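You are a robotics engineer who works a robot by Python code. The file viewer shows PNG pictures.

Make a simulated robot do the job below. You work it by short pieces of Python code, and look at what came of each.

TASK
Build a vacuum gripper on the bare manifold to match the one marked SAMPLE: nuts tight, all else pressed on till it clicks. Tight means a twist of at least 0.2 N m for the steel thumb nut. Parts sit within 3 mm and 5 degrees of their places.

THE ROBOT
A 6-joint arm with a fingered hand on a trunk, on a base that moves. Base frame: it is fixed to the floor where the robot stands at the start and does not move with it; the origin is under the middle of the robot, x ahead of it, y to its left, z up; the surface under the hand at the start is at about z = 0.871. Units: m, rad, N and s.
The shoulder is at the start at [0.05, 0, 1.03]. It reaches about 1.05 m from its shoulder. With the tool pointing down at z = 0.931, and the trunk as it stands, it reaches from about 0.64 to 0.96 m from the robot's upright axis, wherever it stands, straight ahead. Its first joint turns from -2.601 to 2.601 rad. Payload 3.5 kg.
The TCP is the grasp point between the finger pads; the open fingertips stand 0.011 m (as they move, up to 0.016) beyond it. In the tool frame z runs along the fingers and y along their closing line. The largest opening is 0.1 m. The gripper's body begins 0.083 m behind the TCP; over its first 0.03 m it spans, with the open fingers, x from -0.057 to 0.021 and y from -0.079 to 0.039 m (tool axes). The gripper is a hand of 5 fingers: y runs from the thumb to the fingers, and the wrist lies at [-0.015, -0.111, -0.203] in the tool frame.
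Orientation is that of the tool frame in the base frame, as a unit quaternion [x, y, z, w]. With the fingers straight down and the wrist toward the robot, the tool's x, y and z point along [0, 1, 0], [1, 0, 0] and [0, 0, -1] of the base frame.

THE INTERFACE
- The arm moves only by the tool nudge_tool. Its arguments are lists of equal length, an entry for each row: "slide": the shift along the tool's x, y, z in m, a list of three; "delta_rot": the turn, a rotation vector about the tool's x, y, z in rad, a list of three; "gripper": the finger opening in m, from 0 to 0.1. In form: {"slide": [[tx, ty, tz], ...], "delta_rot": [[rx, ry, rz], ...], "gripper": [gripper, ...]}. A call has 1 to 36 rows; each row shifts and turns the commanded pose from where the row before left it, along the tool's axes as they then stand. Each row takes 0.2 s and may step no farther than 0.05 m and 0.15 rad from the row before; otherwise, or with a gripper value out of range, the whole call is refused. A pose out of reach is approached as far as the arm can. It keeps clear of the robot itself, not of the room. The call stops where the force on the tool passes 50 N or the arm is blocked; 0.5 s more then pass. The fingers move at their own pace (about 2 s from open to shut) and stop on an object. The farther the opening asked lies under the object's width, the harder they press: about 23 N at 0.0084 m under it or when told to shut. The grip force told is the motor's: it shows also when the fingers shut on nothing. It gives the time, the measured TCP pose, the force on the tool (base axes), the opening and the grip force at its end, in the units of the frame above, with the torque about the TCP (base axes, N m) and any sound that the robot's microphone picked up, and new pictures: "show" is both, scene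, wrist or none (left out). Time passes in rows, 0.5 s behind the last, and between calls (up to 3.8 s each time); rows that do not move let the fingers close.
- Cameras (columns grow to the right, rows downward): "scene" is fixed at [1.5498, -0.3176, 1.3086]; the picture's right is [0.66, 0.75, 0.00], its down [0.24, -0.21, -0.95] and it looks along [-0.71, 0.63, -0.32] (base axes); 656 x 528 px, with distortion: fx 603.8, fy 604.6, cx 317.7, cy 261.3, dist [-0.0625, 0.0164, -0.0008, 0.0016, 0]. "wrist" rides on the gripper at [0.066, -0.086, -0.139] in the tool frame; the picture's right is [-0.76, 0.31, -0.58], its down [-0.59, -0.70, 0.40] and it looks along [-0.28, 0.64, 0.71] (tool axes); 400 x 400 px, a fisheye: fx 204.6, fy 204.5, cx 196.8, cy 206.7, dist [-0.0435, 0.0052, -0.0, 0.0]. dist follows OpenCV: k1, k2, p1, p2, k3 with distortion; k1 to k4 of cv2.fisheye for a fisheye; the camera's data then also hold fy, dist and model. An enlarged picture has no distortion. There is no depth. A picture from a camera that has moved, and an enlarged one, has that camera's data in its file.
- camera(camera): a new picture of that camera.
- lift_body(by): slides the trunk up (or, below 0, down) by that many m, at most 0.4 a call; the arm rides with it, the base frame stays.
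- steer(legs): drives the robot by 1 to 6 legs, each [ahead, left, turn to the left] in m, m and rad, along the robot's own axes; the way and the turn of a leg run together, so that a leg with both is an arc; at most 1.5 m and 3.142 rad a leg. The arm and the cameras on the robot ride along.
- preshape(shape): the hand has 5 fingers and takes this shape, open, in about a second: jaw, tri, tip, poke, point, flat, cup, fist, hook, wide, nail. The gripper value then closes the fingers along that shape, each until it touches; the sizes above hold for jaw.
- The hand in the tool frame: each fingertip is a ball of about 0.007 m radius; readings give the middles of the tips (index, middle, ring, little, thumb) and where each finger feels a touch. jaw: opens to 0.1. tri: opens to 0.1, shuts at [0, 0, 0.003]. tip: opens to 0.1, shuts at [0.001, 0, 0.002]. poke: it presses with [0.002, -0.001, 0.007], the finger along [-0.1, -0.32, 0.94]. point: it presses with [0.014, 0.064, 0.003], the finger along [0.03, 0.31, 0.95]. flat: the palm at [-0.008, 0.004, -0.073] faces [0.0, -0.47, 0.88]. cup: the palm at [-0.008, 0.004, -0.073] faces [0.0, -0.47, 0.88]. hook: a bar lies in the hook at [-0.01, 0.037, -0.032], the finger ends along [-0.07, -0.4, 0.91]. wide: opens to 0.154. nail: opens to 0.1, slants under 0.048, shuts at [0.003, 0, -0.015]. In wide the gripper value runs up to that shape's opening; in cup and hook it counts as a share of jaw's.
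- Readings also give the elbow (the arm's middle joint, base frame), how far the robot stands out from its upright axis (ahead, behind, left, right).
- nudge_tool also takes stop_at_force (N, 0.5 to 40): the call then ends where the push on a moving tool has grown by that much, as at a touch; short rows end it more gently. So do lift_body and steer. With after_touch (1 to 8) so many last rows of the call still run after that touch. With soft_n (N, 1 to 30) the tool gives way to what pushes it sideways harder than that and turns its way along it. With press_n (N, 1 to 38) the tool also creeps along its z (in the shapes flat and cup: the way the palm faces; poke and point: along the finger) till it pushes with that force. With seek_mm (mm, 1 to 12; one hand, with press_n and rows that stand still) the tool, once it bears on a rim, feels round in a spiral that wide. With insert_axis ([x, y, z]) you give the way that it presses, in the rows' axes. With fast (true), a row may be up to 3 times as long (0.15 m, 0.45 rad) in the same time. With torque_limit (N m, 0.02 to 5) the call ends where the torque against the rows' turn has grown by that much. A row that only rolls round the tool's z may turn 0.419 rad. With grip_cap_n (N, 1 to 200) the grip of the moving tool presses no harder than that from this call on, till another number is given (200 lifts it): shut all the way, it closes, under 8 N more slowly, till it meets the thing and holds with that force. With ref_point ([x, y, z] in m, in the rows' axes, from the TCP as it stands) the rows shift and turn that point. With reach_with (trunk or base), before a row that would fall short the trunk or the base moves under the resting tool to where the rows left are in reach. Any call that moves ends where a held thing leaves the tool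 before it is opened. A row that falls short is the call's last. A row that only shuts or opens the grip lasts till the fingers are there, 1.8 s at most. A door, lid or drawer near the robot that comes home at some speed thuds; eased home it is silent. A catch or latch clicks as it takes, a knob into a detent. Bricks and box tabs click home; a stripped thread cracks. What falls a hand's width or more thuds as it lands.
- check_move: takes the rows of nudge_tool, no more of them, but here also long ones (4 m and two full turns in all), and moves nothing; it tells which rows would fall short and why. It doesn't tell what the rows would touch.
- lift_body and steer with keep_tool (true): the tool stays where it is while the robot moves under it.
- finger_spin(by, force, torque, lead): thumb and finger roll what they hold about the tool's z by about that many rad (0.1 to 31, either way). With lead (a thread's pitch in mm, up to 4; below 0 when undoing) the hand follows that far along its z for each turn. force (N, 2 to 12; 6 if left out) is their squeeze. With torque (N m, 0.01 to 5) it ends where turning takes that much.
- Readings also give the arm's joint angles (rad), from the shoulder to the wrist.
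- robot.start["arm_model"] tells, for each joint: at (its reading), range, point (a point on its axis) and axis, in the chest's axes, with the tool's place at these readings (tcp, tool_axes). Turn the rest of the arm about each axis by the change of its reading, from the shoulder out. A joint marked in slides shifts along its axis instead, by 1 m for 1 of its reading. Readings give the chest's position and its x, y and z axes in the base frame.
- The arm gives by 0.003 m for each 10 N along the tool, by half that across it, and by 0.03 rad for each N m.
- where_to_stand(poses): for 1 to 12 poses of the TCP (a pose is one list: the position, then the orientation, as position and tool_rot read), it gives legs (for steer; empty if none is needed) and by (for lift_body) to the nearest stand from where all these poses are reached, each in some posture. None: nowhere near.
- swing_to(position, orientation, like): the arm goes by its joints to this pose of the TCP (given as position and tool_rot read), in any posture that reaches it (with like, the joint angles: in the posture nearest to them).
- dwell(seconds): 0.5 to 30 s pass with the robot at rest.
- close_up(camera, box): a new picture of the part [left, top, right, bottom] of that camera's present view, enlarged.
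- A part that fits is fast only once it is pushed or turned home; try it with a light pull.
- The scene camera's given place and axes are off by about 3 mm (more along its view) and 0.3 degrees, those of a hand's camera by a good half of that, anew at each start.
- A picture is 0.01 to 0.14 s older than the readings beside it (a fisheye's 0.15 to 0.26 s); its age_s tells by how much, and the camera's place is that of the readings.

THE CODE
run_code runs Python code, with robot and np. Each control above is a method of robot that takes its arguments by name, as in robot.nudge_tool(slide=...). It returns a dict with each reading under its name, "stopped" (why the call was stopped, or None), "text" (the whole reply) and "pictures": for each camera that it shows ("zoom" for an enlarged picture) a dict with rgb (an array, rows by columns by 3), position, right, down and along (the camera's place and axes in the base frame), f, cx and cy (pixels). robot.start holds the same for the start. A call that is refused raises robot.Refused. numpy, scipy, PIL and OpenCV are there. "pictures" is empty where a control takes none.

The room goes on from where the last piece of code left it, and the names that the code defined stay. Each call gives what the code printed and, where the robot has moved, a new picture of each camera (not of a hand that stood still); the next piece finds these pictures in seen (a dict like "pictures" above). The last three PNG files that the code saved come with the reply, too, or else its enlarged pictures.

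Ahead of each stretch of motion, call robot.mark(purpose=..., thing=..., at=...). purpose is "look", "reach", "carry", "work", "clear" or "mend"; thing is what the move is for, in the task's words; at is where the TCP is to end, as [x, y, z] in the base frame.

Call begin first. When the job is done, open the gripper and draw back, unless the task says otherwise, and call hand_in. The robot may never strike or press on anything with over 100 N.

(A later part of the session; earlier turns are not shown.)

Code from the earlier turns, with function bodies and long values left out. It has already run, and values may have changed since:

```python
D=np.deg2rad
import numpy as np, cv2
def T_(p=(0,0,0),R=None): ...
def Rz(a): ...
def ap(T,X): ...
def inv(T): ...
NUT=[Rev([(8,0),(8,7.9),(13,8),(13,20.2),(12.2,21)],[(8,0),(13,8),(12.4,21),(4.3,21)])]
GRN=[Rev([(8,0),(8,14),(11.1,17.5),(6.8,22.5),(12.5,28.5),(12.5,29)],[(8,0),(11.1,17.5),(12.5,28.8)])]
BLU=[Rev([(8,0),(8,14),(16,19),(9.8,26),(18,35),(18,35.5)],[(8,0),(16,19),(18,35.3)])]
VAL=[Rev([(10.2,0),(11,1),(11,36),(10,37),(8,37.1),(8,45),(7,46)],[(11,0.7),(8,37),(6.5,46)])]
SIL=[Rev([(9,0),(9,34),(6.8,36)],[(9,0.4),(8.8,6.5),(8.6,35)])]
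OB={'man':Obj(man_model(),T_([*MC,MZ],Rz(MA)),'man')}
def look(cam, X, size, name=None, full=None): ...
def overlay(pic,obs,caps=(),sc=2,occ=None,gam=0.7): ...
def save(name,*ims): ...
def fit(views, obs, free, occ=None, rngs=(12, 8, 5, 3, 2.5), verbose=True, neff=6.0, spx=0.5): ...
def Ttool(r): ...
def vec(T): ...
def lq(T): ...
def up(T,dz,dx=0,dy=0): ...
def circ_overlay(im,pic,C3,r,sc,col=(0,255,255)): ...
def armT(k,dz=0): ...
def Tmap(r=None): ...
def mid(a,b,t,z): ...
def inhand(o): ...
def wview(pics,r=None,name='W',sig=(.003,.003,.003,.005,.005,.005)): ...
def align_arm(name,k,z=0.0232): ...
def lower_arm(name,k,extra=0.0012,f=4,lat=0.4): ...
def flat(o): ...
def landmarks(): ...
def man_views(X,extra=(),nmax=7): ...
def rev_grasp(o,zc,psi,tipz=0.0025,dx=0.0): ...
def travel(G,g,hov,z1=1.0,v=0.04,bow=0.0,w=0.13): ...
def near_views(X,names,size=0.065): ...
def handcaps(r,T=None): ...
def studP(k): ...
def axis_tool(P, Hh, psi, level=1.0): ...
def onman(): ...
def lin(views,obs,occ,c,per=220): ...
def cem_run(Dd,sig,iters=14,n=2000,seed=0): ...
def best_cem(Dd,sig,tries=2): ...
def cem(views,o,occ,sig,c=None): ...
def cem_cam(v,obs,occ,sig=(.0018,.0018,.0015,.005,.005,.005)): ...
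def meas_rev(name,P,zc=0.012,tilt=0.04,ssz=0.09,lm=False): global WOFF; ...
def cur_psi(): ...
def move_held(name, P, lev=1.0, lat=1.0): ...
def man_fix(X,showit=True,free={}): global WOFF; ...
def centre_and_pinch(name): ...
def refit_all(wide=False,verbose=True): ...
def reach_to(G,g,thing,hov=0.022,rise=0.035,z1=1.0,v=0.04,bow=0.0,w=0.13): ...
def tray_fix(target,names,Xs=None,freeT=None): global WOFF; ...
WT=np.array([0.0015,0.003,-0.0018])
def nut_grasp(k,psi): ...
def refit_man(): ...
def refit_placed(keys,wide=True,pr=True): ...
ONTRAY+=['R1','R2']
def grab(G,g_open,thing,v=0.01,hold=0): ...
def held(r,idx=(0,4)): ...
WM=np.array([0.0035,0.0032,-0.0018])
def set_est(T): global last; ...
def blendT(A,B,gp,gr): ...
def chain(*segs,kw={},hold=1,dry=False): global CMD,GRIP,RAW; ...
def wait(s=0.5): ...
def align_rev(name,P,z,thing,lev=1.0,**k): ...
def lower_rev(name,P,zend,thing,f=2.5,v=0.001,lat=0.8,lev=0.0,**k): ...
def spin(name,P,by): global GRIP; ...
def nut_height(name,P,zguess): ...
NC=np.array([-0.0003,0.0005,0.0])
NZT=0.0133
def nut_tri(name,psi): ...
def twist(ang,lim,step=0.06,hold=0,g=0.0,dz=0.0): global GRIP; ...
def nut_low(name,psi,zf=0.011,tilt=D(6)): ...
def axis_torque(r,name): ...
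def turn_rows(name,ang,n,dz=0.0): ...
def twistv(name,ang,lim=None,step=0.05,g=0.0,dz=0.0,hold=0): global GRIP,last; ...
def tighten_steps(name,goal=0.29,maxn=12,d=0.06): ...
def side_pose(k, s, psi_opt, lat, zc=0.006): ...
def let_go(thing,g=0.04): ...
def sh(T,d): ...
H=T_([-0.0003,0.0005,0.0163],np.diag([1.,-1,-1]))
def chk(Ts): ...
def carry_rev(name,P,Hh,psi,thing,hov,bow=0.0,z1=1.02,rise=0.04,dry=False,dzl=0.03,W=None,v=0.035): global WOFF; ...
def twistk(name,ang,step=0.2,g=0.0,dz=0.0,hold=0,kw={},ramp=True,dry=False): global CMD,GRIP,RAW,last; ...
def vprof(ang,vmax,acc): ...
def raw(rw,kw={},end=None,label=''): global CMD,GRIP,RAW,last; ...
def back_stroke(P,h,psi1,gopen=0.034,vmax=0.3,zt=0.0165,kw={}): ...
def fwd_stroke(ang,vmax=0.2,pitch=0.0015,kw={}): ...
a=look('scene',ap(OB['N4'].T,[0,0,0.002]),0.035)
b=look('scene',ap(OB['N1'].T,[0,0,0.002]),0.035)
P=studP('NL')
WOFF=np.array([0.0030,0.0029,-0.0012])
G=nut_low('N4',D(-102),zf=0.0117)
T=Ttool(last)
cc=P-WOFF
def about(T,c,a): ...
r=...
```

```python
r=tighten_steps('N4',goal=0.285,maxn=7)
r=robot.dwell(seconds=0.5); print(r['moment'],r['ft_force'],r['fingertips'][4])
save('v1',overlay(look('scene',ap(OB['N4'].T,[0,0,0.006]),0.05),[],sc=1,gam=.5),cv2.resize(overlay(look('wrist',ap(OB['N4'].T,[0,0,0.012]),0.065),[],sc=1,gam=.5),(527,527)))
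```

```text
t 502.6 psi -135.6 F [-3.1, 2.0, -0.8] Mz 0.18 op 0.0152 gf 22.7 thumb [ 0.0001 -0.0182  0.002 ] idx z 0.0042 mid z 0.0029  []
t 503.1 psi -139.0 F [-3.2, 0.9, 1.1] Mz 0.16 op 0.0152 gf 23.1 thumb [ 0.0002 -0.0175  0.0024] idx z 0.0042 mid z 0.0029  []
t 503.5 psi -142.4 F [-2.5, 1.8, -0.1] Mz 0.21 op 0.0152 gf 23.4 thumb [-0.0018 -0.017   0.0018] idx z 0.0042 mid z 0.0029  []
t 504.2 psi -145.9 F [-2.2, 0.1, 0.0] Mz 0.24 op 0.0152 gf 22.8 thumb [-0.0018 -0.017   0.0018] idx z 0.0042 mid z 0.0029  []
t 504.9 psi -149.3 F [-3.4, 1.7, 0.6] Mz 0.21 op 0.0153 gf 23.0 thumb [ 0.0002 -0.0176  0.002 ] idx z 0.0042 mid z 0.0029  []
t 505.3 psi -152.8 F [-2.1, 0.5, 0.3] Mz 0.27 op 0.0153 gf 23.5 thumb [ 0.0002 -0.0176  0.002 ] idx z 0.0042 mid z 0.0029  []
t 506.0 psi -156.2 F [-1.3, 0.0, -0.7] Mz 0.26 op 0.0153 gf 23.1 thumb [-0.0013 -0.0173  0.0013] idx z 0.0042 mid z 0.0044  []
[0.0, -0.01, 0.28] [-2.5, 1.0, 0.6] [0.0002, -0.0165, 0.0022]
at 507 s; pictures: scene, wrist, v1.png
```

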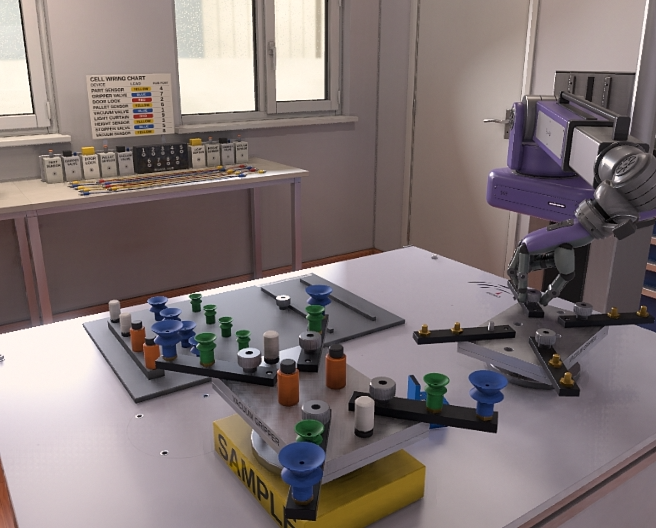

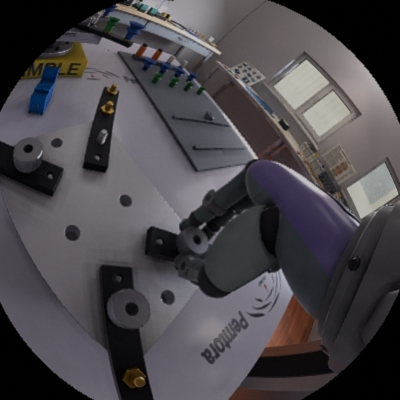

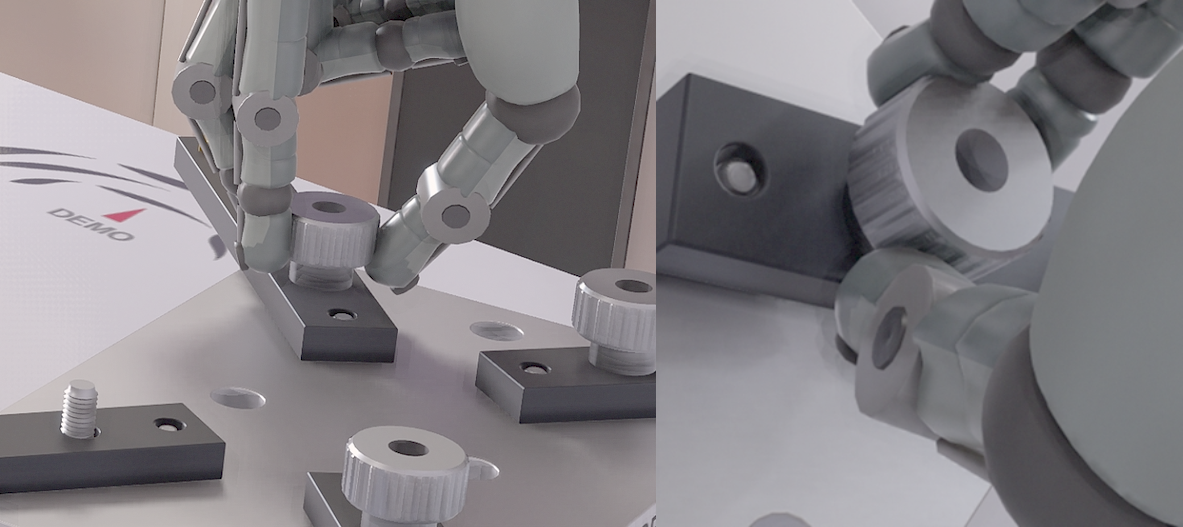

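```python
r=twistv('N4',0.08,step=0.08)
r=robot.dwell(seconds=0.5); print(r['moment'],r['ft_force'],r['fingertips'][4])
refit_man(); refit_placed(['NL','NR']); save('v1',overlay(look('scene',ap(OB['N4'].T,[0,0,0.006]),0.05),[],sc=1,gam=.5))
```

```text
t 507.1 psi -160.8 F [-3.8, 3.1, -0.4] Mz 0.17 op 0.0152 gf 23.0 thumb [ 0.0002 -0.0165  0.0022] idx z 0.0042 mid z 0.0033  []
[0.09, 0.01, 0.21] [-3.9, 2.7, 0.2] [0.0002, -0.0165, 0.0022]
 view S [ 2.9 -1.4 -3.9  0.7  4.9 -0.5] man 390/503
  man [1.1605 0.4619 0.93  ] axis [-0. -0.  1.] yaw 4.68 sd [0.  0.1 0.  0.  0.  0.5]
NL pin,stud,n2 offsets [[0.12, 0.17], [0.12, 0.15], [0.12, 0.03]] yaw -0.06 [[256, 232]]
NR pin,stud,n2 offsets [[-0.72, -0.78], [-0.73, -0.06], [-0.78, 3.02]] yaw 1.76 [[478, 461]]
at 508 s; pictures: scene, wrist, v1.png
```

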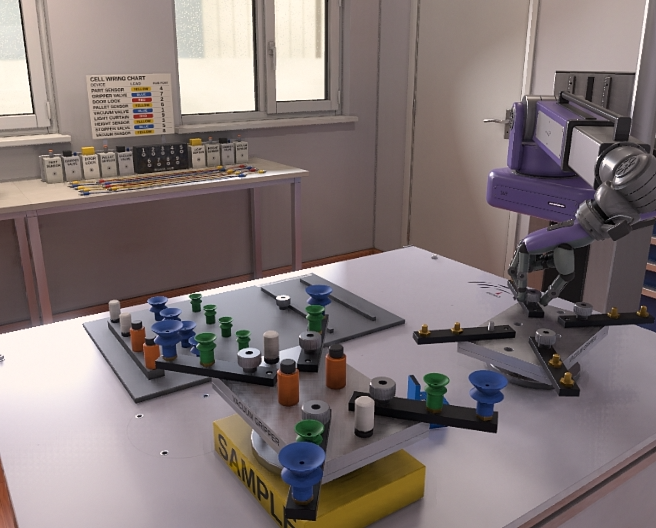

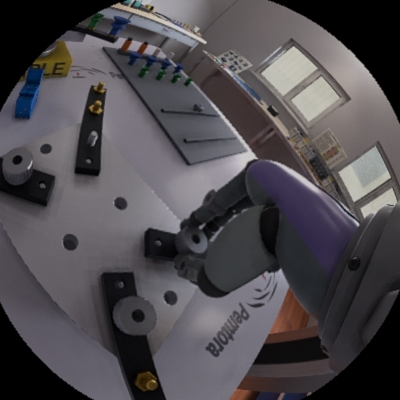

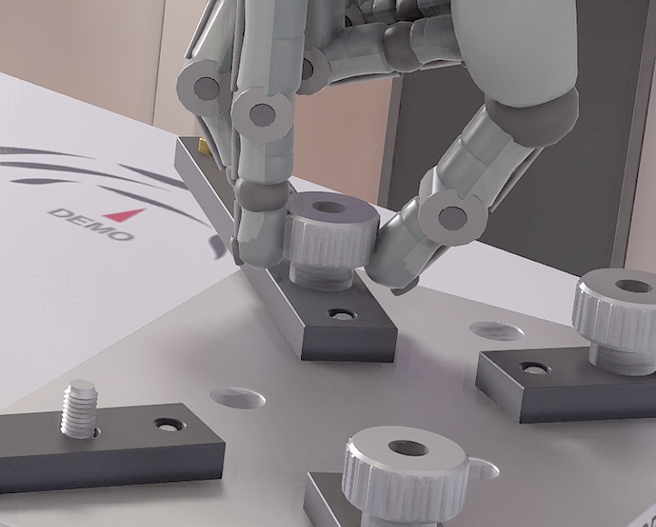

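```python
r=let_go('steel thumb nut',0.04)
print([type(p).__name__ for p in OB['A'].parts] if hasattr(OB['A'],'parts') else OB['A'].__dict__.keys())
for opt in (0,1,-1):
    try:
        G=side_pose('NR',0.1,opt,0.0); print(opt,np.round(G[:3,3],4),np.rad2deg(np.arctan2(G[1,1],G[0,1])),lq(G))
    except Exception as e: print(opt,e)
save('v1',overlay(look('scene',ap(OB['N4'].T,[0,0,0.006]),0.05),[],sc=1,gam=.5))
```

```text
t 510.9 p [1.1107, 0.5253, 0.9544] psi -160.85 z [-0.093  -0.0343 -0.9951] F [0.6, 0.3, 0.2] M [-0.02, -0.01, 0.0] op 0.043 gf 0.0 stopped None
   rows 1 err mm [-1.3  1.5 -1. ] mrad [ 0.1 -3.4 -1.1] {'mean force': [-0.52, 0.57, -0.07]}
dict_keys(['prims', 'T', 'name'])
0 [1.0789 0.3271 0.9402] -35.059736946487696 (np.float64(0.7111023132908878), np.float64(1.0628713344092828))
1 [1.0789 0.3271 0.9402] -35.059736946487696 (np.float64(0.7111023132908878), np.float64(1.0628713344092828))
-1 [1.0789 0.3271 0.9402] -35.059736946487696 (np.float64(0.7111023132908878), np.float64(1.0628713344092828))
at 511 s; pictures: scene, wrist, v1.png
```

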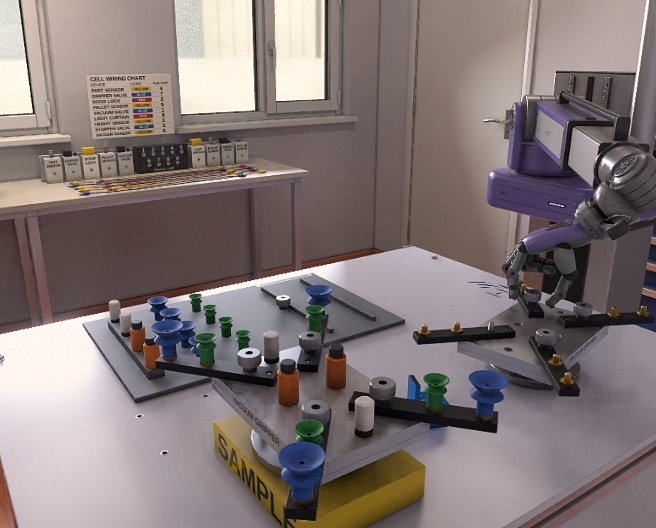

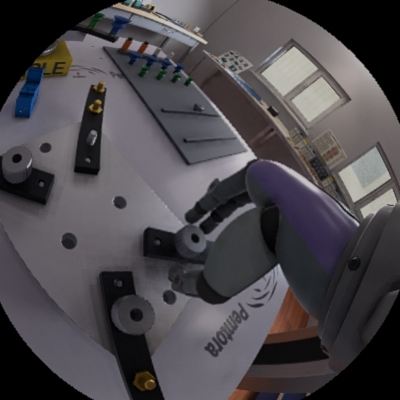

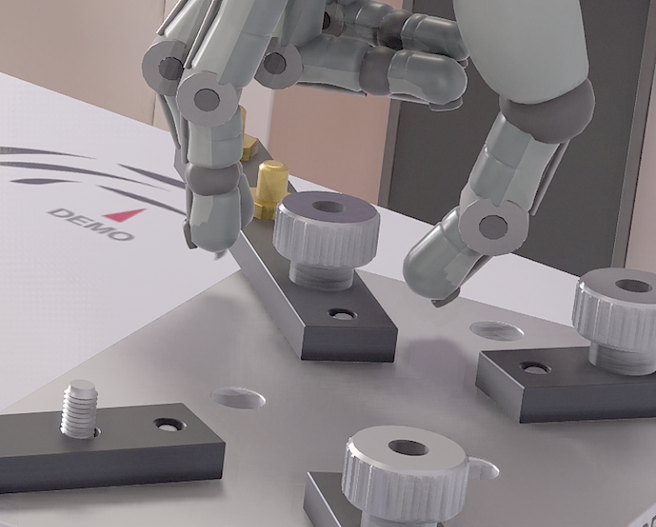

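```python
print([ (type(p).__name__, getattr(p,'__dict__',{}).get('size',None)) for p in OB['A'].prims][:3], {k:(np.round(v,4) if isinstance(v,(np.ndarray,float)) else v) for k,v in OB['A'].prims[0].__dict__.items() if k not in('S','N')} if 0 else '')
WOFF=WM.copy(); G=side_pose('NR',0.1,'o',0.0); T=Ttool(last); v0=vec(T); v1=vec(G)
robot.mark(purpose='reach',thing='arm',at=[float(x) for x in G[:3,3]])
ways=[up(T,0.028),mid(v0,v1,0.2,0.992),mid(v0,v1,0.9,0.992),up(G,0.03),up(G,0.008),G]
r=chain((ways,0.042,dict(v=0.025,w=0.14)),hold=3,kw=dict())
vw=man_fix(ap(OB['A'].T,[0.1,0,0.006])); refit_placed(['NR'])
E=inv(armT('NR'))@Tmap(); print(np.round(E[:3,3]*1000,1)); print(np.round(ap(E,np.array(last['fingertips'])[[0,1,4]])*1000,1))
```

```text
[('Prism', None), ('Circ', None), ('Circ', None)] 
t 515.9 p [1.0777, 0.3254, 0.942] psi -35.33 z [-0.0063 -0.001  -1.    ] F [-0.3, -0.2, 0.2] M [-0.02, -0.02, 0.03] op 0.0407 gf 0.0 stopped None
   rows 24 err mm [-0.7 -1.4  1.2] mrad [-1.   6.3 -4.7] {'mean force': [-0.11, 0.25, -0.06]}
cam [0.6 1.6 1.  1.7 5.7 0.9] landmarks 1568/2500 WOFF [ 2.9  1.7 -2.4]
NR pin,stud,n2 offsets [[-0.82, -0.81], [-0.83, -0.12], [-0.88, 2.83]] yaw 1.68 [[393, 371]]
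[102.3   0.5   9. ]
[[ 93.3  28.1   5.2]
 [111.5  28.    5.2]
 [102.7 -28.4   6.1]]
at 516 s; pictures: scene, wrist, v1.png
```

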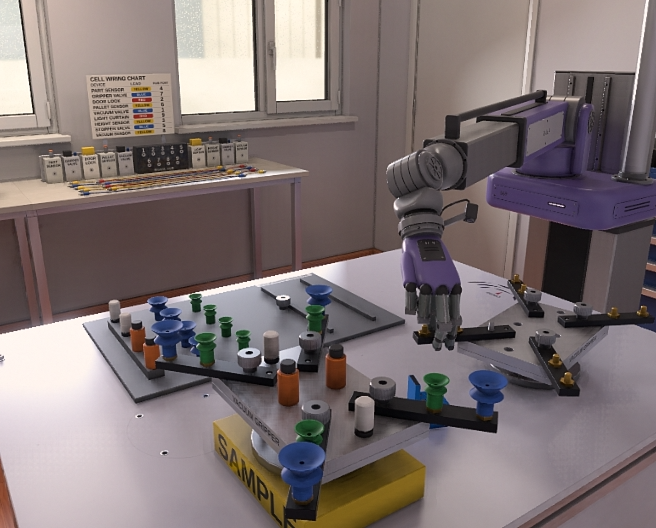

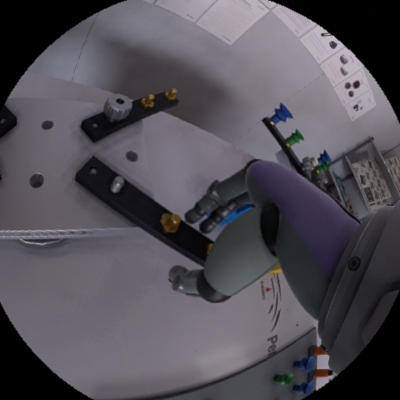

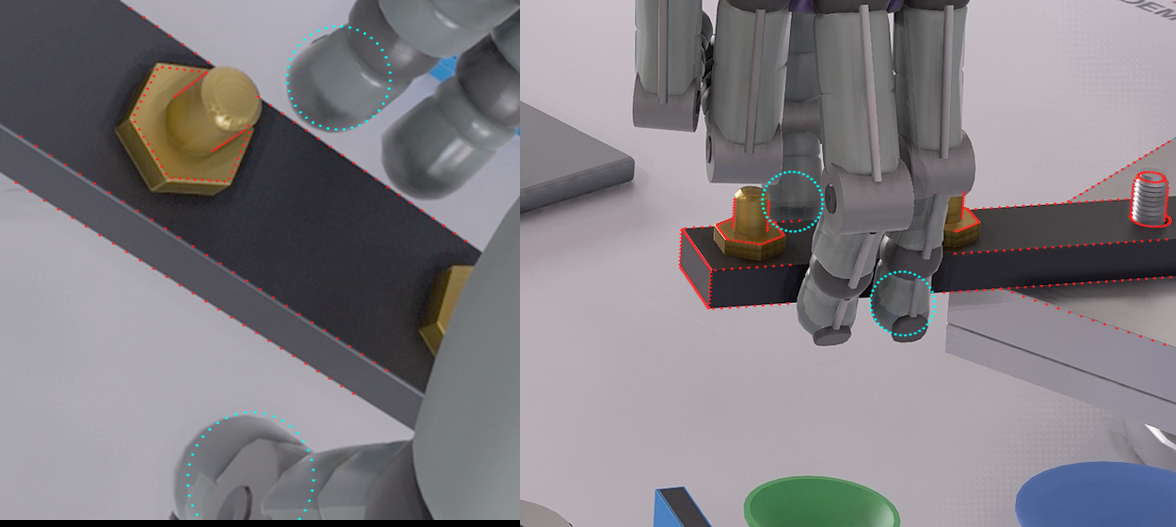

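```python
pr=OB['A'].prims[0]; print({k:np.round(v,4).tolist() if isinstance(v,np.ndarray) else v for k,v in pr.__dict__.items() if np.size(v)<20})
```

```text
{'v': [[-0.0088, -0.0117], [0.1367, -0.0117], [0.1367, 0.0117], [-0.0088, 0.0117]], 'z0': 0.0, 'z1': 0.01}
at 516 s; pictures: none, as the robot has not moved
```

```python
ey=armT('NR')[:3,1]; T=Ttool(last); G1=sh(T,-ey*0.006); G2=sh(T,-ey*0.0092)
robot.mark(purpose='work',thing='arm',at=[float(x) for x in G2[:3,3]])
r=chain(([G1],None,dict(v=0.003,ease=False)),([G2],None,dict(v=0.001,ease=False)),hold=3,kw=dict(stop_at_force=4))
refit_placed(['NR']); vw=man_fix(ap(OB['A'].T,[0.1,0,0.006]))
E=inv(armT('NR'))@Tmap(); print(np.round(ap(E,np.array(last['fingertips'])[[0,1,4]])*1000,1), last.get('touch'))
```

```text
t 517.8 p [1.0709, 0.3315, 0.9413] psi -35.33 z [-0.0063 -0.001  -1.    ] F [-0.3, 0.2, 0.4] M [0.03, 0.03, 0.01] op 0.0408 gf 0.1 stopped None
   rows 9 err mm [ 0.4  0.1 -0.1] mrad [-0.8  4.7 -3.6] {'mean force': [0.19, 0.22, -0.54]}
NR pin,stud,n2 offsets [[-0.7, 0.24], [-0.7, 0.13], [-0.7, -0.35]] yaw -0.27 [[398, 373]]
cam [-0.   0.5  0.2  1.8  3.3  0.8] landmarks 1648/2609 WOFF [ 2.9  1.4 -2.4]
[[ 93.2  19.3   5. ]
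 [111.8  19.1   5.3]
 [102.8 -37.4   6.2]] None
at 518 s; pictures: scene, wrist, v1.png
```

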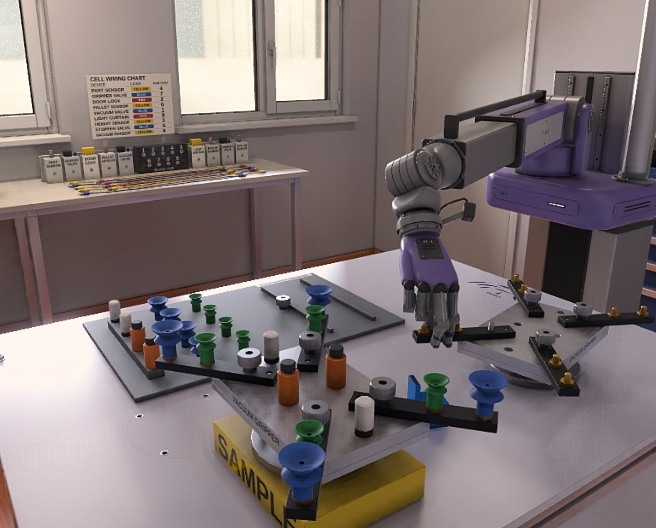

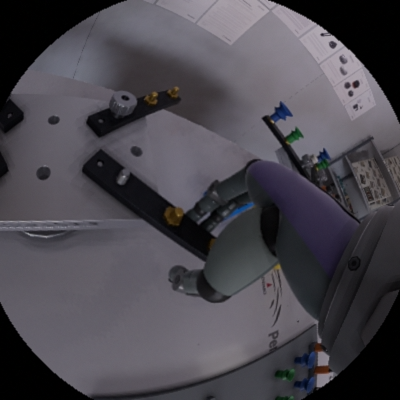

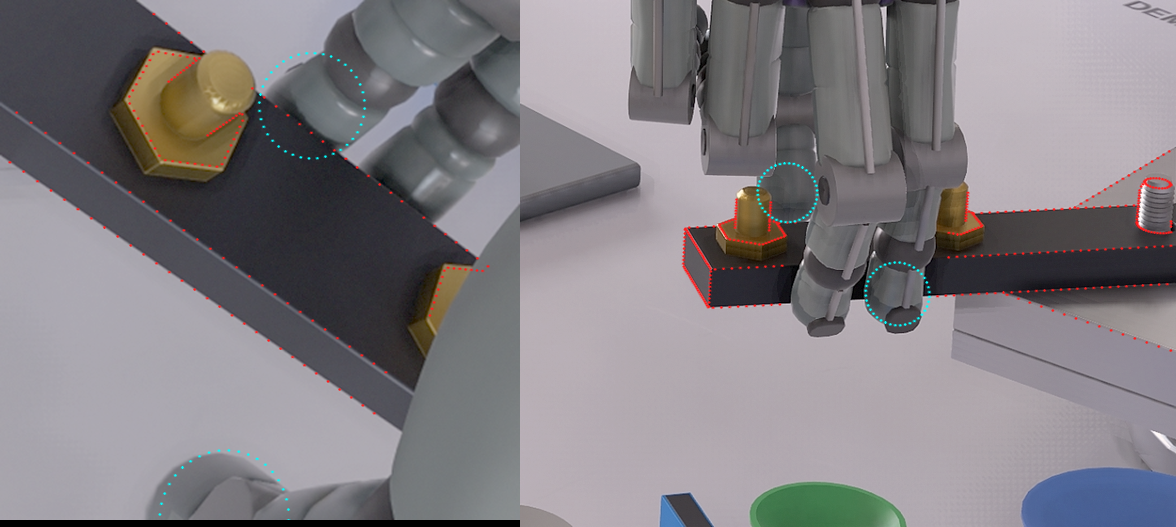

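```python
W0=WOFF.copy(); WOFF=WT.copy()
for ps in (-8,-20,-30,-188,-170):
    G=nut_tri('N3',D(ps)); print(ps,np.round(G[:3,3],4),np.round(lq(G),3))
G=nut_tri('N3',D(-8)); T=Ttool(last)
print(chk([up(T,0.05),up(G,0.08),G])[:200])
WOFF=WM.copy(); P=studP('NR'); print(P)
for ps in (-190,-175,-160,-140,-120,-90,-60,-30,0,20,30,40,50):
    Tt=axis_tool(P+[0,0,0.012],H,D(ps)); print(ps,np.round(lq(Tt),3))
for p0 in (25,35,45):
    Ts=[up(T,0.05),axis_tool(P+[0,0,0.045],H,D(p0-10)),axis_tool(P+[0,0,0.03],H,D(p0))]+[axis_tool(P+[0,0,0.012],H,D(p)) for p in np.arange(p0,-190,-15)]
    print(p0,chk(Ts)[:200])
WOFF=W0
print({k:np.round(OB[k].T[:3,3],4).tolist() for k in ONTRAY})
save('v1',overlay(look('scene',ap(OB['N3'].T,[0,0,0.006]),0.1),[OB[k] for k in ONTRAY],sc=1,gam=.5))
```

```text
-8 [0.7406 0.3125 0.8946] [0.787 1.554]
-20 [0.7406 0.3126 0.8946] [0.764 1.428]
-30 [0.7407 0.3126 0.8946] [0.745 1.321]
-188 [0.7415 0.3117 0.8946] [0.765 1.592]
-170 [0.7416 0.3119 0.8946] [0.731 1.396]
every row is in reach
fingertips at the last pose, as now bent (base frame): [[0.77, 0.317, 0.89], [0.767, 0.299, 0.89], [0.721, 0.291, 0.934], [0.72, 0.282, 0.943], [0.712, 0.316, 0.89]]
[1.1259 0.3927 0.93  ]
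-190 [0.801 1.958]
-175 [0.775 1.828]
-160 [0.746 1.681]
-140 [0.707 1.468]
-120 [0.672 1.25 ]
-90 [0.637 0.977]
-60 [0.636 0.907]
-30 [0.668 1.093]
0 [0.722 1.395]
20 [0.761 1.603]
30 [0.78  1.703]
40 [0.797 1.798]
50 [0.813 1.886]
25 every row is in reach
fingertips at the last pose, as now bent (base frame): [[1.094, 0.383, 0.956], [1.096, 0.401, 0.956], [1.142, 0.412, 1.0], [1.141, 0.421, 1.009], [1.152, 0.387, 0.957]]
35 every row is in reach
fingertips at the last pose, as now bent (base frame): [[1.096, 0.378, 0.956], [1.094, 0.396, 0.956], [1.137, 0.415, 1.0], [1.136, 0.424, 1.009], [1.152, 0.392, 0.957]]
45 every row is in reach
fingertips at the last pose, as now bent (base frame): [[1.095, 0.38, 0.956], [1.095, 0.398, 0.956], [1.14, 0.414, 1.0], [1.138, 0.423, 1.009], [1.152, 0.39, 0.957]]
{'G1': [0.6457, 0.1894, 0.8766], 'B1': [0.6358, 0.1198, 0.8773], 'G2': [0.7084, 0.1804, 0.8766], 'B2': [0.6984, 0.1108, 0.8772], 'N3': [0.7425, 0.3151, 0.8765], 'G3': [0.7711, 0.1714, 0.8765], 'B3': [0.7611, 0.1018, 0.877], 'G4': [0.8339, 0.1624, 0.8765], 'B4': [0.8237, 0.0928, 0.8769], 'V1': [0.7504, 0.0272, 0.8908], 'S1': [0.6251, 0.0452, 0.8908], 'V2': [0.8131, 0.0181, 0.8908], 'S2': [0.6877, 0.0362, 0.8906], 'R1': [0.7739, 0.4149, 0.876], 'R2': [0.7602, 0.3253, 0.8762]}
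at 518 s; pictures: scene, wrist, v1.png
```

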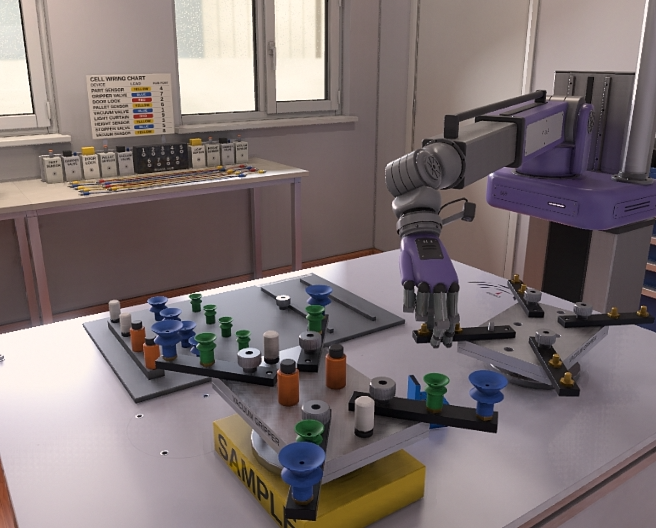

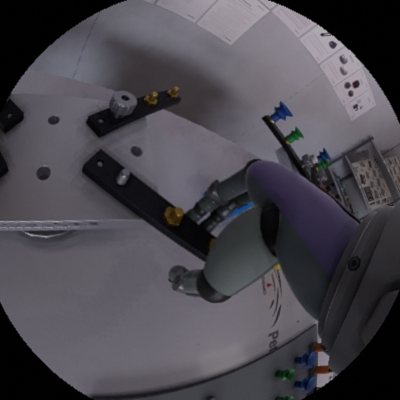

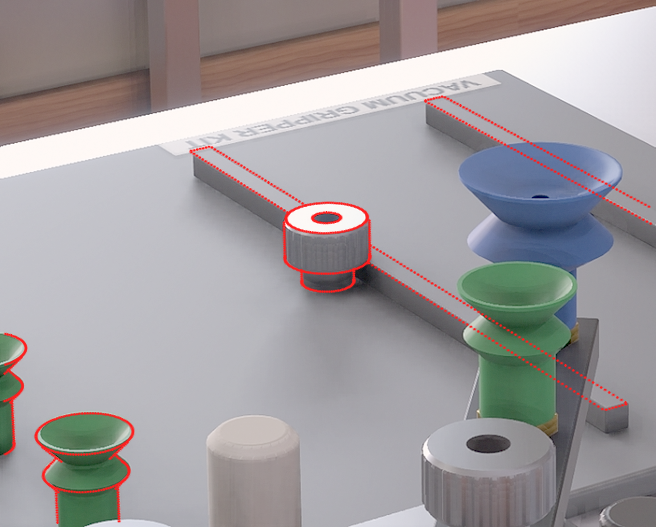

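```python
for p in OB['R2'].prims: print({k:np.round(v,4).tolist() if isinstance(v,np.ndarray) else v for k,v in p.__dict__.items() if np.size(v)<20})
print(OB['R2'].T, NZT, NC)
for M in (NUT,GRN,BLU,VAL,SIL):
    for p in M: print({k:np.round(np.array(v)*1000,1).tolist() for k,v in p.__dict__.items() if np.size(v)<60 and not isinstance(v,str)})
```

```text
{'v': [[-0.121, -0.0039], [0.121, -0.0039], [0.121, 0.0039], [-0.121, 0.0039]], 'z0': 0.0, 'z1': 0.0078}
[[ 0.9898  0.1424 -0.      0.7602]
 [-0.1424  0.9898  0.      0.3253]
 [ 0.     -0.      1.      0.8762]
 [ 0.      0.      0.      1.    ]] 0.0133 [-0.0003  0.0005  0.    ]
Traceback (most recent call last):
  File "code129", line 4, in <module>
    for p in M: print({k:np.round(np.array(v)*1000,1).tolist() for k,v in p.__dict__.items() if np.size(v)<60 and not isinstance(v,str)})
                                  ~~~~~~~~~~~^~~~~
TypeError: unsupported operand type(s) for *: 'NoneType' and 'int'
at 518 s; pictures: none, as the robot has not moved
```

```python
T=Ttool(last); ey=armT('NR')[:3,1]; Ta=sh(T,ey*0.006)
WOFF=np.array([0.0008,0.002,-0.002]); G=nut_tri('N3',D(-18)); v0=vec(Ta); v1=vec(G)
robot.mark(purpose='reach',thing='steel thumb nut',at=[float(x) for x in G[:3,3]])
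ways=[up(Ta,0.004),up(Ta,0.03),mid(v0,v1,0.1,0.985),mid(v0,v1,0.5,0.985),mid(v0,v1,0.95,0.945),up(G,0.023)]
r=chain(([Ta],None,dict(v=0.004,ease=False)),(ways,0.035,dict(v=0.035,w=0.13,blend=0.45)),hold=3)
v=tray_fix('N3',['N3','R2','R1','G3','G2','G4'],Xs=[ap(OB['N3'].T,[0,0,0.012]),ap(OB['R2'].T,[0.02,0,0.005]),ap(OB['R2'].T,[0.11,0,0.005]),ap(OB['R2'].T,[-0.11,0,0.005]),ap(OB['R1'].T,[0.0,0,0.005]),ap(OB['R1'].T,[0.11,0,0.005]),ap(OB['R1'].T,[-0.11,0,0.005])])
refit_placed(['NR'])
```

```text
t 522.3 p [0.7418, 0.3127, 0.9166] psi -18.23 z [ 0.0028 -0.0004 -1.    ] F [0.0, 0.3, 0.8] M [-0.01, -0.05, -0.01] op 0.0352 gf 0.0 stopped None
   rows 19 err mm [ 0.5 -0.9 -1.2] mrad [-0.4 -2.8 -4. ] {'mean force': [0.11, -0.19, 0.16]}
cam [ 0.8  0.2 -0.9 -5.  -4.3  4.6] {'N3': '192/336', 'R2': '280/306', 'R1': '233/271'} WOFF [ 0.1  1.9 -1.8] target in hand [ 0.3  0.8 39. ]
NR pin,stud,n2 offsets [[-0.74, 0.23], [-0.74, 0.12], [-0.74, -0.36]] yaw -0.27 [[478, 458]]
at 522 s; pictures: scene, wrist, v1.png
```

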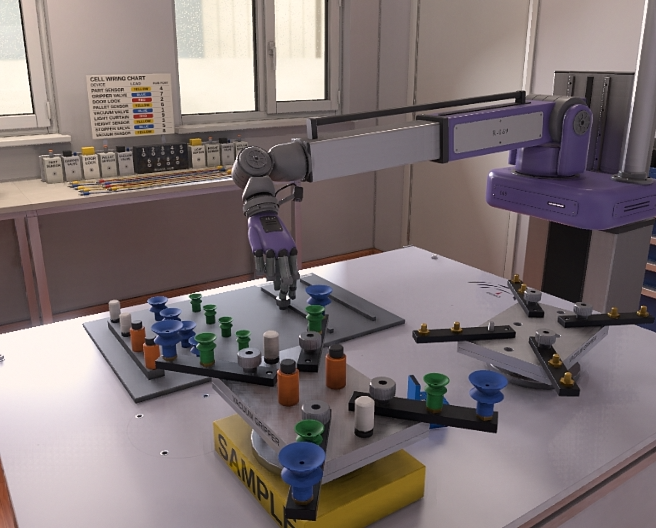

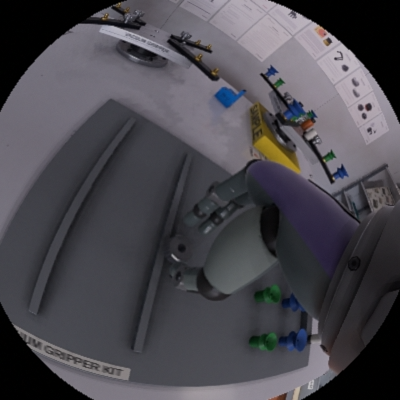

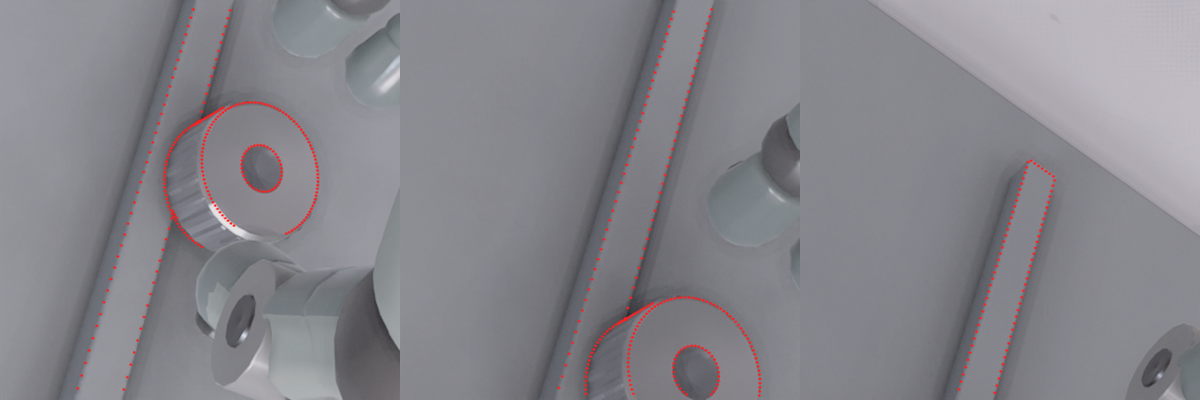

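```python
G=up(nut_tri('N3',D(-18))@T_([-0.001,0,0]),0.0008); T=Ttool(last); dz=T[2,3]-G[2,3]
robot.mark(purpose='reach',thing='steel thumb nut',at=[float(x) for x in G[:3,3]])
r=chain(([up(G,0.65*dz),G],0.035,dict(v=0.006,blend=0.4)),hold=0,kw=dict(stop_at_force=3.5))
if not r['stopped']:
    r=chain(([G],0.0,dict(minrows=1)),hold=0); print(held(r,(0,1,4)),r['fingertips'])
    wait(0.5)
save('v1',cv2.resize(overlay(look('wrist',ap(OB['N3'].T,[0,0,0.012]),0.065),[OB['N3']],sc=1,gam=.5),(527,527)),overlay(look('scene',ap(OB['N3'].T,[0,0,0.006]),0.1),[OB['N3']],sc=1,gam=.5))
```

```text
t 524.0 p [0.7417, 0.3106, 0.896] psi -17.66 z [ 0.0032  0.0024 -1.    ] F [0.1, -1.3, 1.4] M [0.02, 0.01, 0.01] op 0.0353 gf 0.1 stopped None
   rows 6 err mm [-0.1 -2.1  0.7] mrad [ 2.4 -3.2  6. ] {'touch': [[0.0132, 0.0243, 0.008], None, None, None, [0.004, -0.0253, 0.0085]]}
t 524.6 p [0.7408, 0.313, 0.8954] psi -17.82 z [ 0.0021  0.004  -1.    ] F [0.9, -2.2, 0.0] M [-0.01, -0.01, -0.05] op 0.0241 gf 0.1 stopped None
   rows 1 err mm [-1.   0.3  0.1] mrad [ 4.  -2.1  3.2] {'touch': [[0.0134, 0.0236, 0.0101], None, None, None, [0.0012, -0.0138, 0.0043]]}
False [[0.0075, 0.0199, 0.0042], [-0.0087, 0.0203, 0.0036], [-0.0238, -0.0172, -0.0412], [-0.0334, -0.0167, -0.0489], [0.0004, -0.0203, 0.0027]]
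t 525.1 p [0.741, 0.3133, 0.8952] psi -17.82 z [ 0.0021  0.004  -1.    ] F [-0.3, -1.6, 0.7] M [0.02, 0.01, -0.06] op 0.0165 gf 15.5 stopped None
at 525 s; pictures: scene, wrist, v1.png
```

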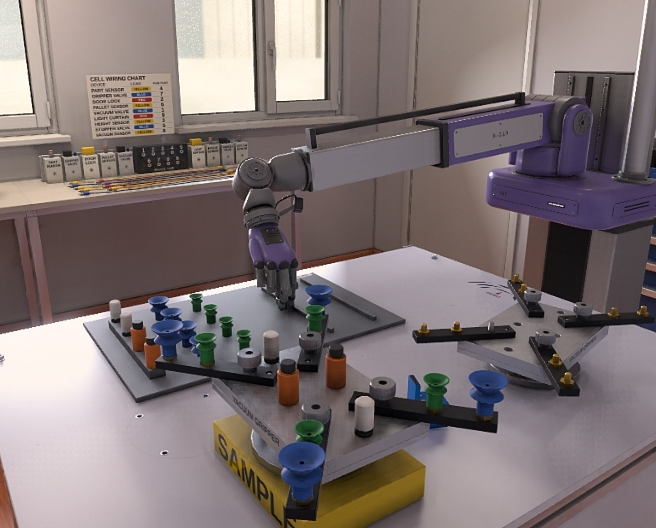

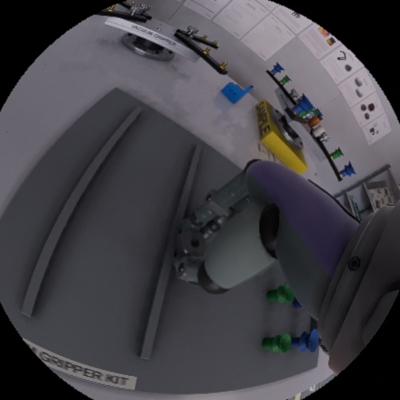

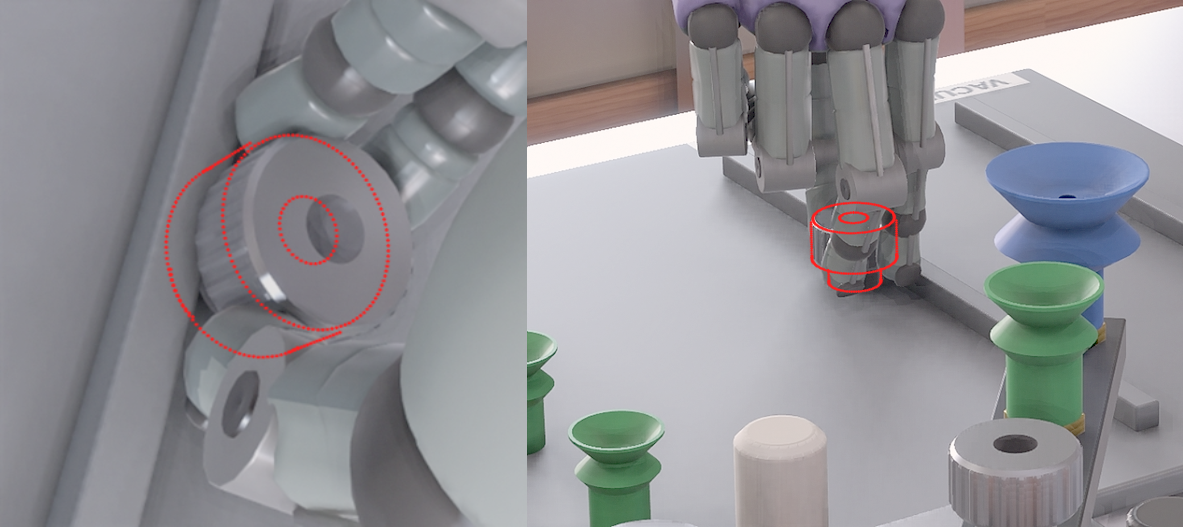

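```python
wait(0.5); print(last.get('touch'),last['fingertips'])
o=OB['N3']; Wf=robot.camera(camera='wrist')['pictures']['wrist']
vw=wview([look('wrist',ap(o.T,[0,0,0.012]),0.065,full=Wf)]); vw.sig=np.array([2e-4,2e-4,3e-4,5e-4,5e-4,5e-4])
c=cem([vw],o,[o],[.002,.002,.001,.08,.08,0],c=Tmap()[:3,3]); s=fit([vw],[o],{'N3':[.003,.003,.001,.1,.1,0]},occ=[o],rngs=(5,3,2.5,2.5),verbose=False)
Hh=inhand(o); print(c,s,np.round(Hh[:3,3]*1000,1),np.round(np.rad2deg(Hh[:2,2]),1))
save('v1',overlay(vw.pics[0],[o],vw.caps,sc=1.3,gam=.5))
```

```text
t 525.6 p [0.7414, 0.3131, 0.8951] psi -17.82 z [ 0.0021  0.004  -1.    ] F [-0.7, -0.4, -1.2] M [0.01, -0.01, -0.01] op 0.0153 gf 15.6 stopped None
[[0.0082, 0.0125, 0.0031], [-0.0095, 0.0123, 0.0033], None, None, [0.0004, -0.01, 0.0022]] [[0.0077, 0.0138, 0.004], [-0.0099, 0.0141, 0.0033], [-0.0227, -0.0178, -0.0459], [-0.0308, -0.017, -0.0534], [-0.0008, -0.0115, 0.0007]]
[  0.5   0.3   1.7 -13.  102.5  -0. ] {('W', 'N3'): [154, 93]} [ 0.   0.3 15.7] [3.5 3.8]
at 526 s; pictures: scene, wrist, v1.png
```

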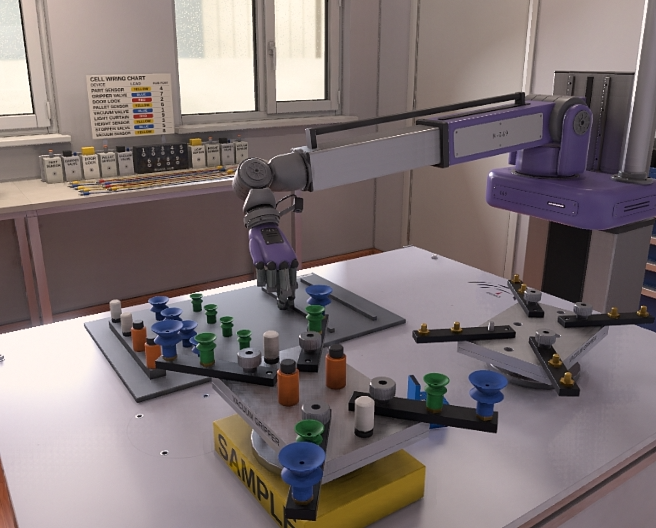

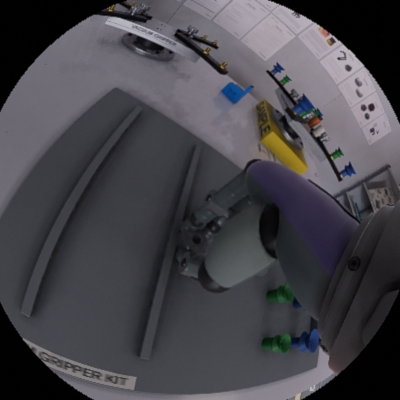

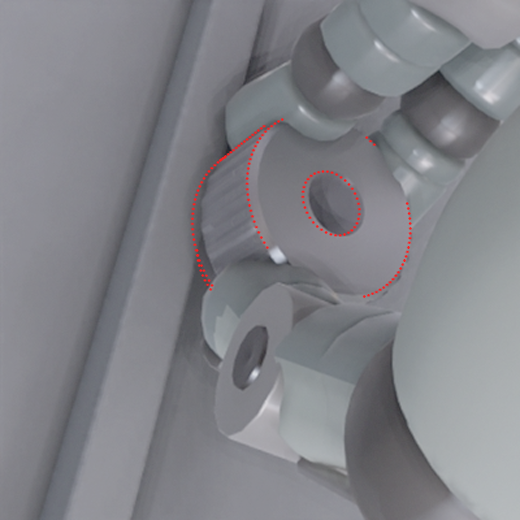

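```python
a=look('wrist',ap(o.T,[0,0,0.012]),0.05); b=look('scene',ap(o.T,[0,0,0.012]),0.05)
save('v1',cv2.resize(overlay(a,[],sc=1,gam=.5),(700,700),interpolation=cv2.INTER_CUBIC),cv2.resize(overlay(b,[],sc=1,gam=.5)[100:430,165:495],(700,700),interpolation=cv2.INTER_CUBIC))
print(NUT[0].__dict__)
```

```text
{'p': array([[0.008 , 0.    ],
       [0.008 , 0.0079],
       [0.013 , 0.008 ],
       [0.013 , 0.0202],
       [0.0122, 0.021 ]]), 'circ': array([[0.008 , 0.    ],
       [0.013 , 0.008 ],
       [0.0124, 0.021 ],
       [0.0043, 0.021 ]]), 'inner': None, 'c': array([0., 0., 0.]), 'sil': True}
at 526 s; pictures: v1.png
```

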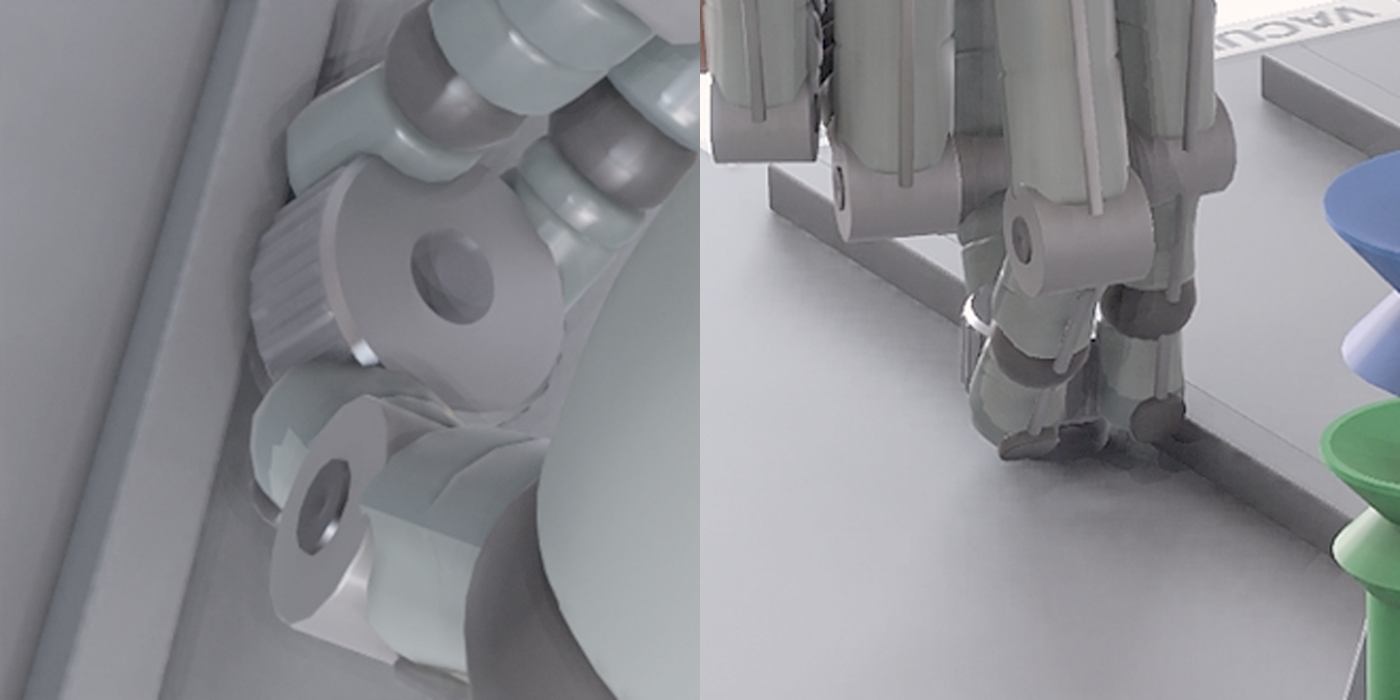

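```python
wait(0.5); print(last.get('touch'),last['fingertips'])
a=look('wrist',ap(o.T,[0,0,0.012]),0.06)
tips=ap(Tmap(),np.array(last['fingertips'])[[0,1,4]])
vw=wview([a]); 
save('v1',circ_overlay(overlay(vw.pics[0],[o],sc=2,gam=.5),vw.pics[0],tips,0.0073,2))
print(inhand(o))
```

```text
t 526.1 p [0.7416, 0.3129, 0.895] psi -17.57 z [ 0.002  0.004 -1.   ] F [-0.1, 0.5, 0.8] M [-0.02, 0.0, 0.02] op 0.0143 gf 16.0 stopped None
[[0.0062, 0.0119, 0.0037], [-0.0082, 0.0119, 0.0033], None, None, [-0.0006, -0.0107, 0.0021]] [[0.0082, 0.0143, 0.003], [-0.009, 0.0134, 0.003], [-0.023, -0.0199, -0.0509], [-0.0314, -0.0185, -0.059], [-0.0001, -0.0133, 0.0016]]
[[ 0.3045  0.9506  0.0609  0.    ]
 [ 0.949  -0.3082  0.0666  0.0003]
 [ 0.0821  0.0376 -0.9959  0.0157]
 [ 0.      0.      0.      1.    ]]
at 526 s; pictures: scene, wrist, v1.png
```

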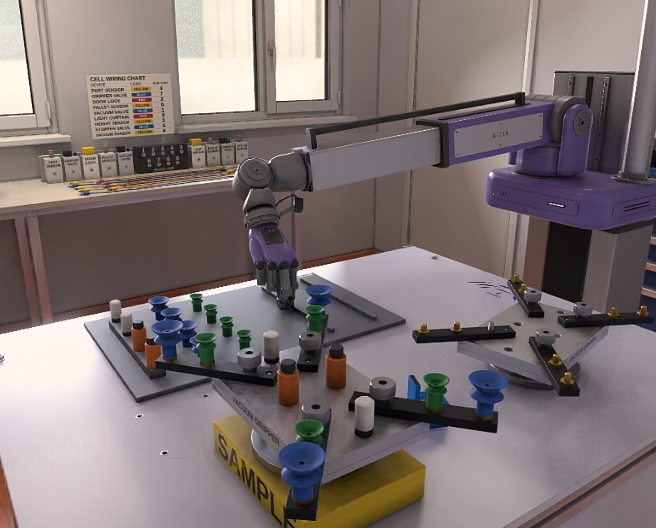

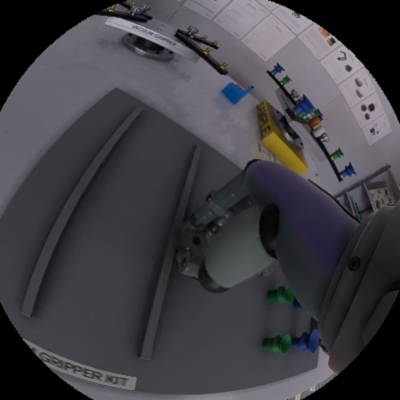

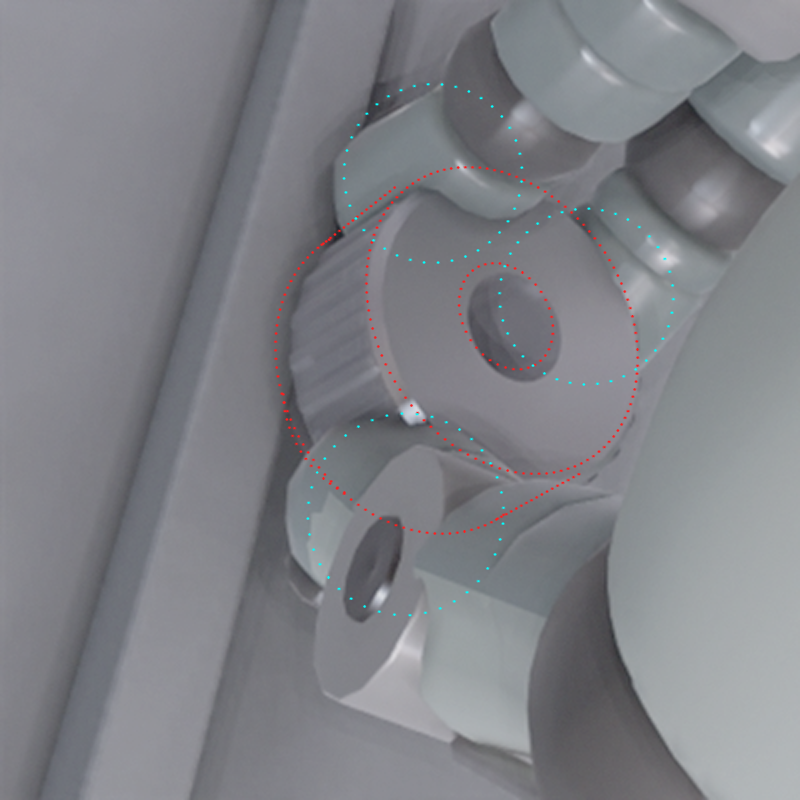

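```python
T=Ttool(last); robot.mark(purpose='mend',thing='steel thumb nut',at=[float(x) for x in T[:3,3]])
r=chain(([T],0.032,dict(minrows=1)),hold=2)
o.T=T_([o.T[0,3],o.T[1,3],0.8765])
Wf=robot.camera(camera='wrist')['pictures']['wrist']
vw=wview([look('wrist',ap(o.T,[0,0,0.012]),0.065,full=Wf)]); vw.sig=np.array([2e-4,2e-4,3e-4,5e-4,5e-4,5e-4])
c=cem([vw],o,[o],[.003,.003,1e-5,1e-5,1e-5,0]); s=fit([vw],[o],{'N3':[.003,.003,.0003,.005,.005,0]},occ=[o],rngs=(5,3,2.5,2.5),verbose=False)
Hh=inhand(o); print(c,s,np.round(Hh[:3,3]*1000,1),np.round(np.rad2deg(Hh[:2,2]),1),o.T[:3,3],last['fingertips'],last.get('touch'))
save('v1',overlay(vw.pics[0],[o,OB['R2']],vw.caps,sc=1.3,gam=.5),overlay(look('scene',ap(o.T,[0,0,0.006]),0.1),[o],sc=1,gam=.5))
```

```text
t 527.9 p [0.7415, 0.3128, 0.8949] psi -17.57 z [ 0.002  0.004 -1.   ] F [0.0, 0.1, 0.5] M [0.0, -0.01, -0.02] op 0.0334 gf 0.1 stopped None
   rows 3 err mm [-0.   0.1 -0.4] mrad [ 3.  -1.5  6.8] {'mean force': [-0.14, -0.2, 0.02]}
[ 1.3 -1.1 -0.5 -0.1  0.2 -0. ] {('W', 'N3'): [244, 150]} [-1.1  2.6 17.9] [ 0.1 -0.1] [0.7438 0.3129 0.8755] [[0.0076, 0.0228, 0.0044], [-0.0091, 0.0221, 0.0039], [-0.0249, -0.0169, -0.0405], [-0.0334, -0.0159, -0.049], [-0.0003, -0.0245, 0.0014]] None
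at 528 s; pictures: scene, wrist, v1.png
```

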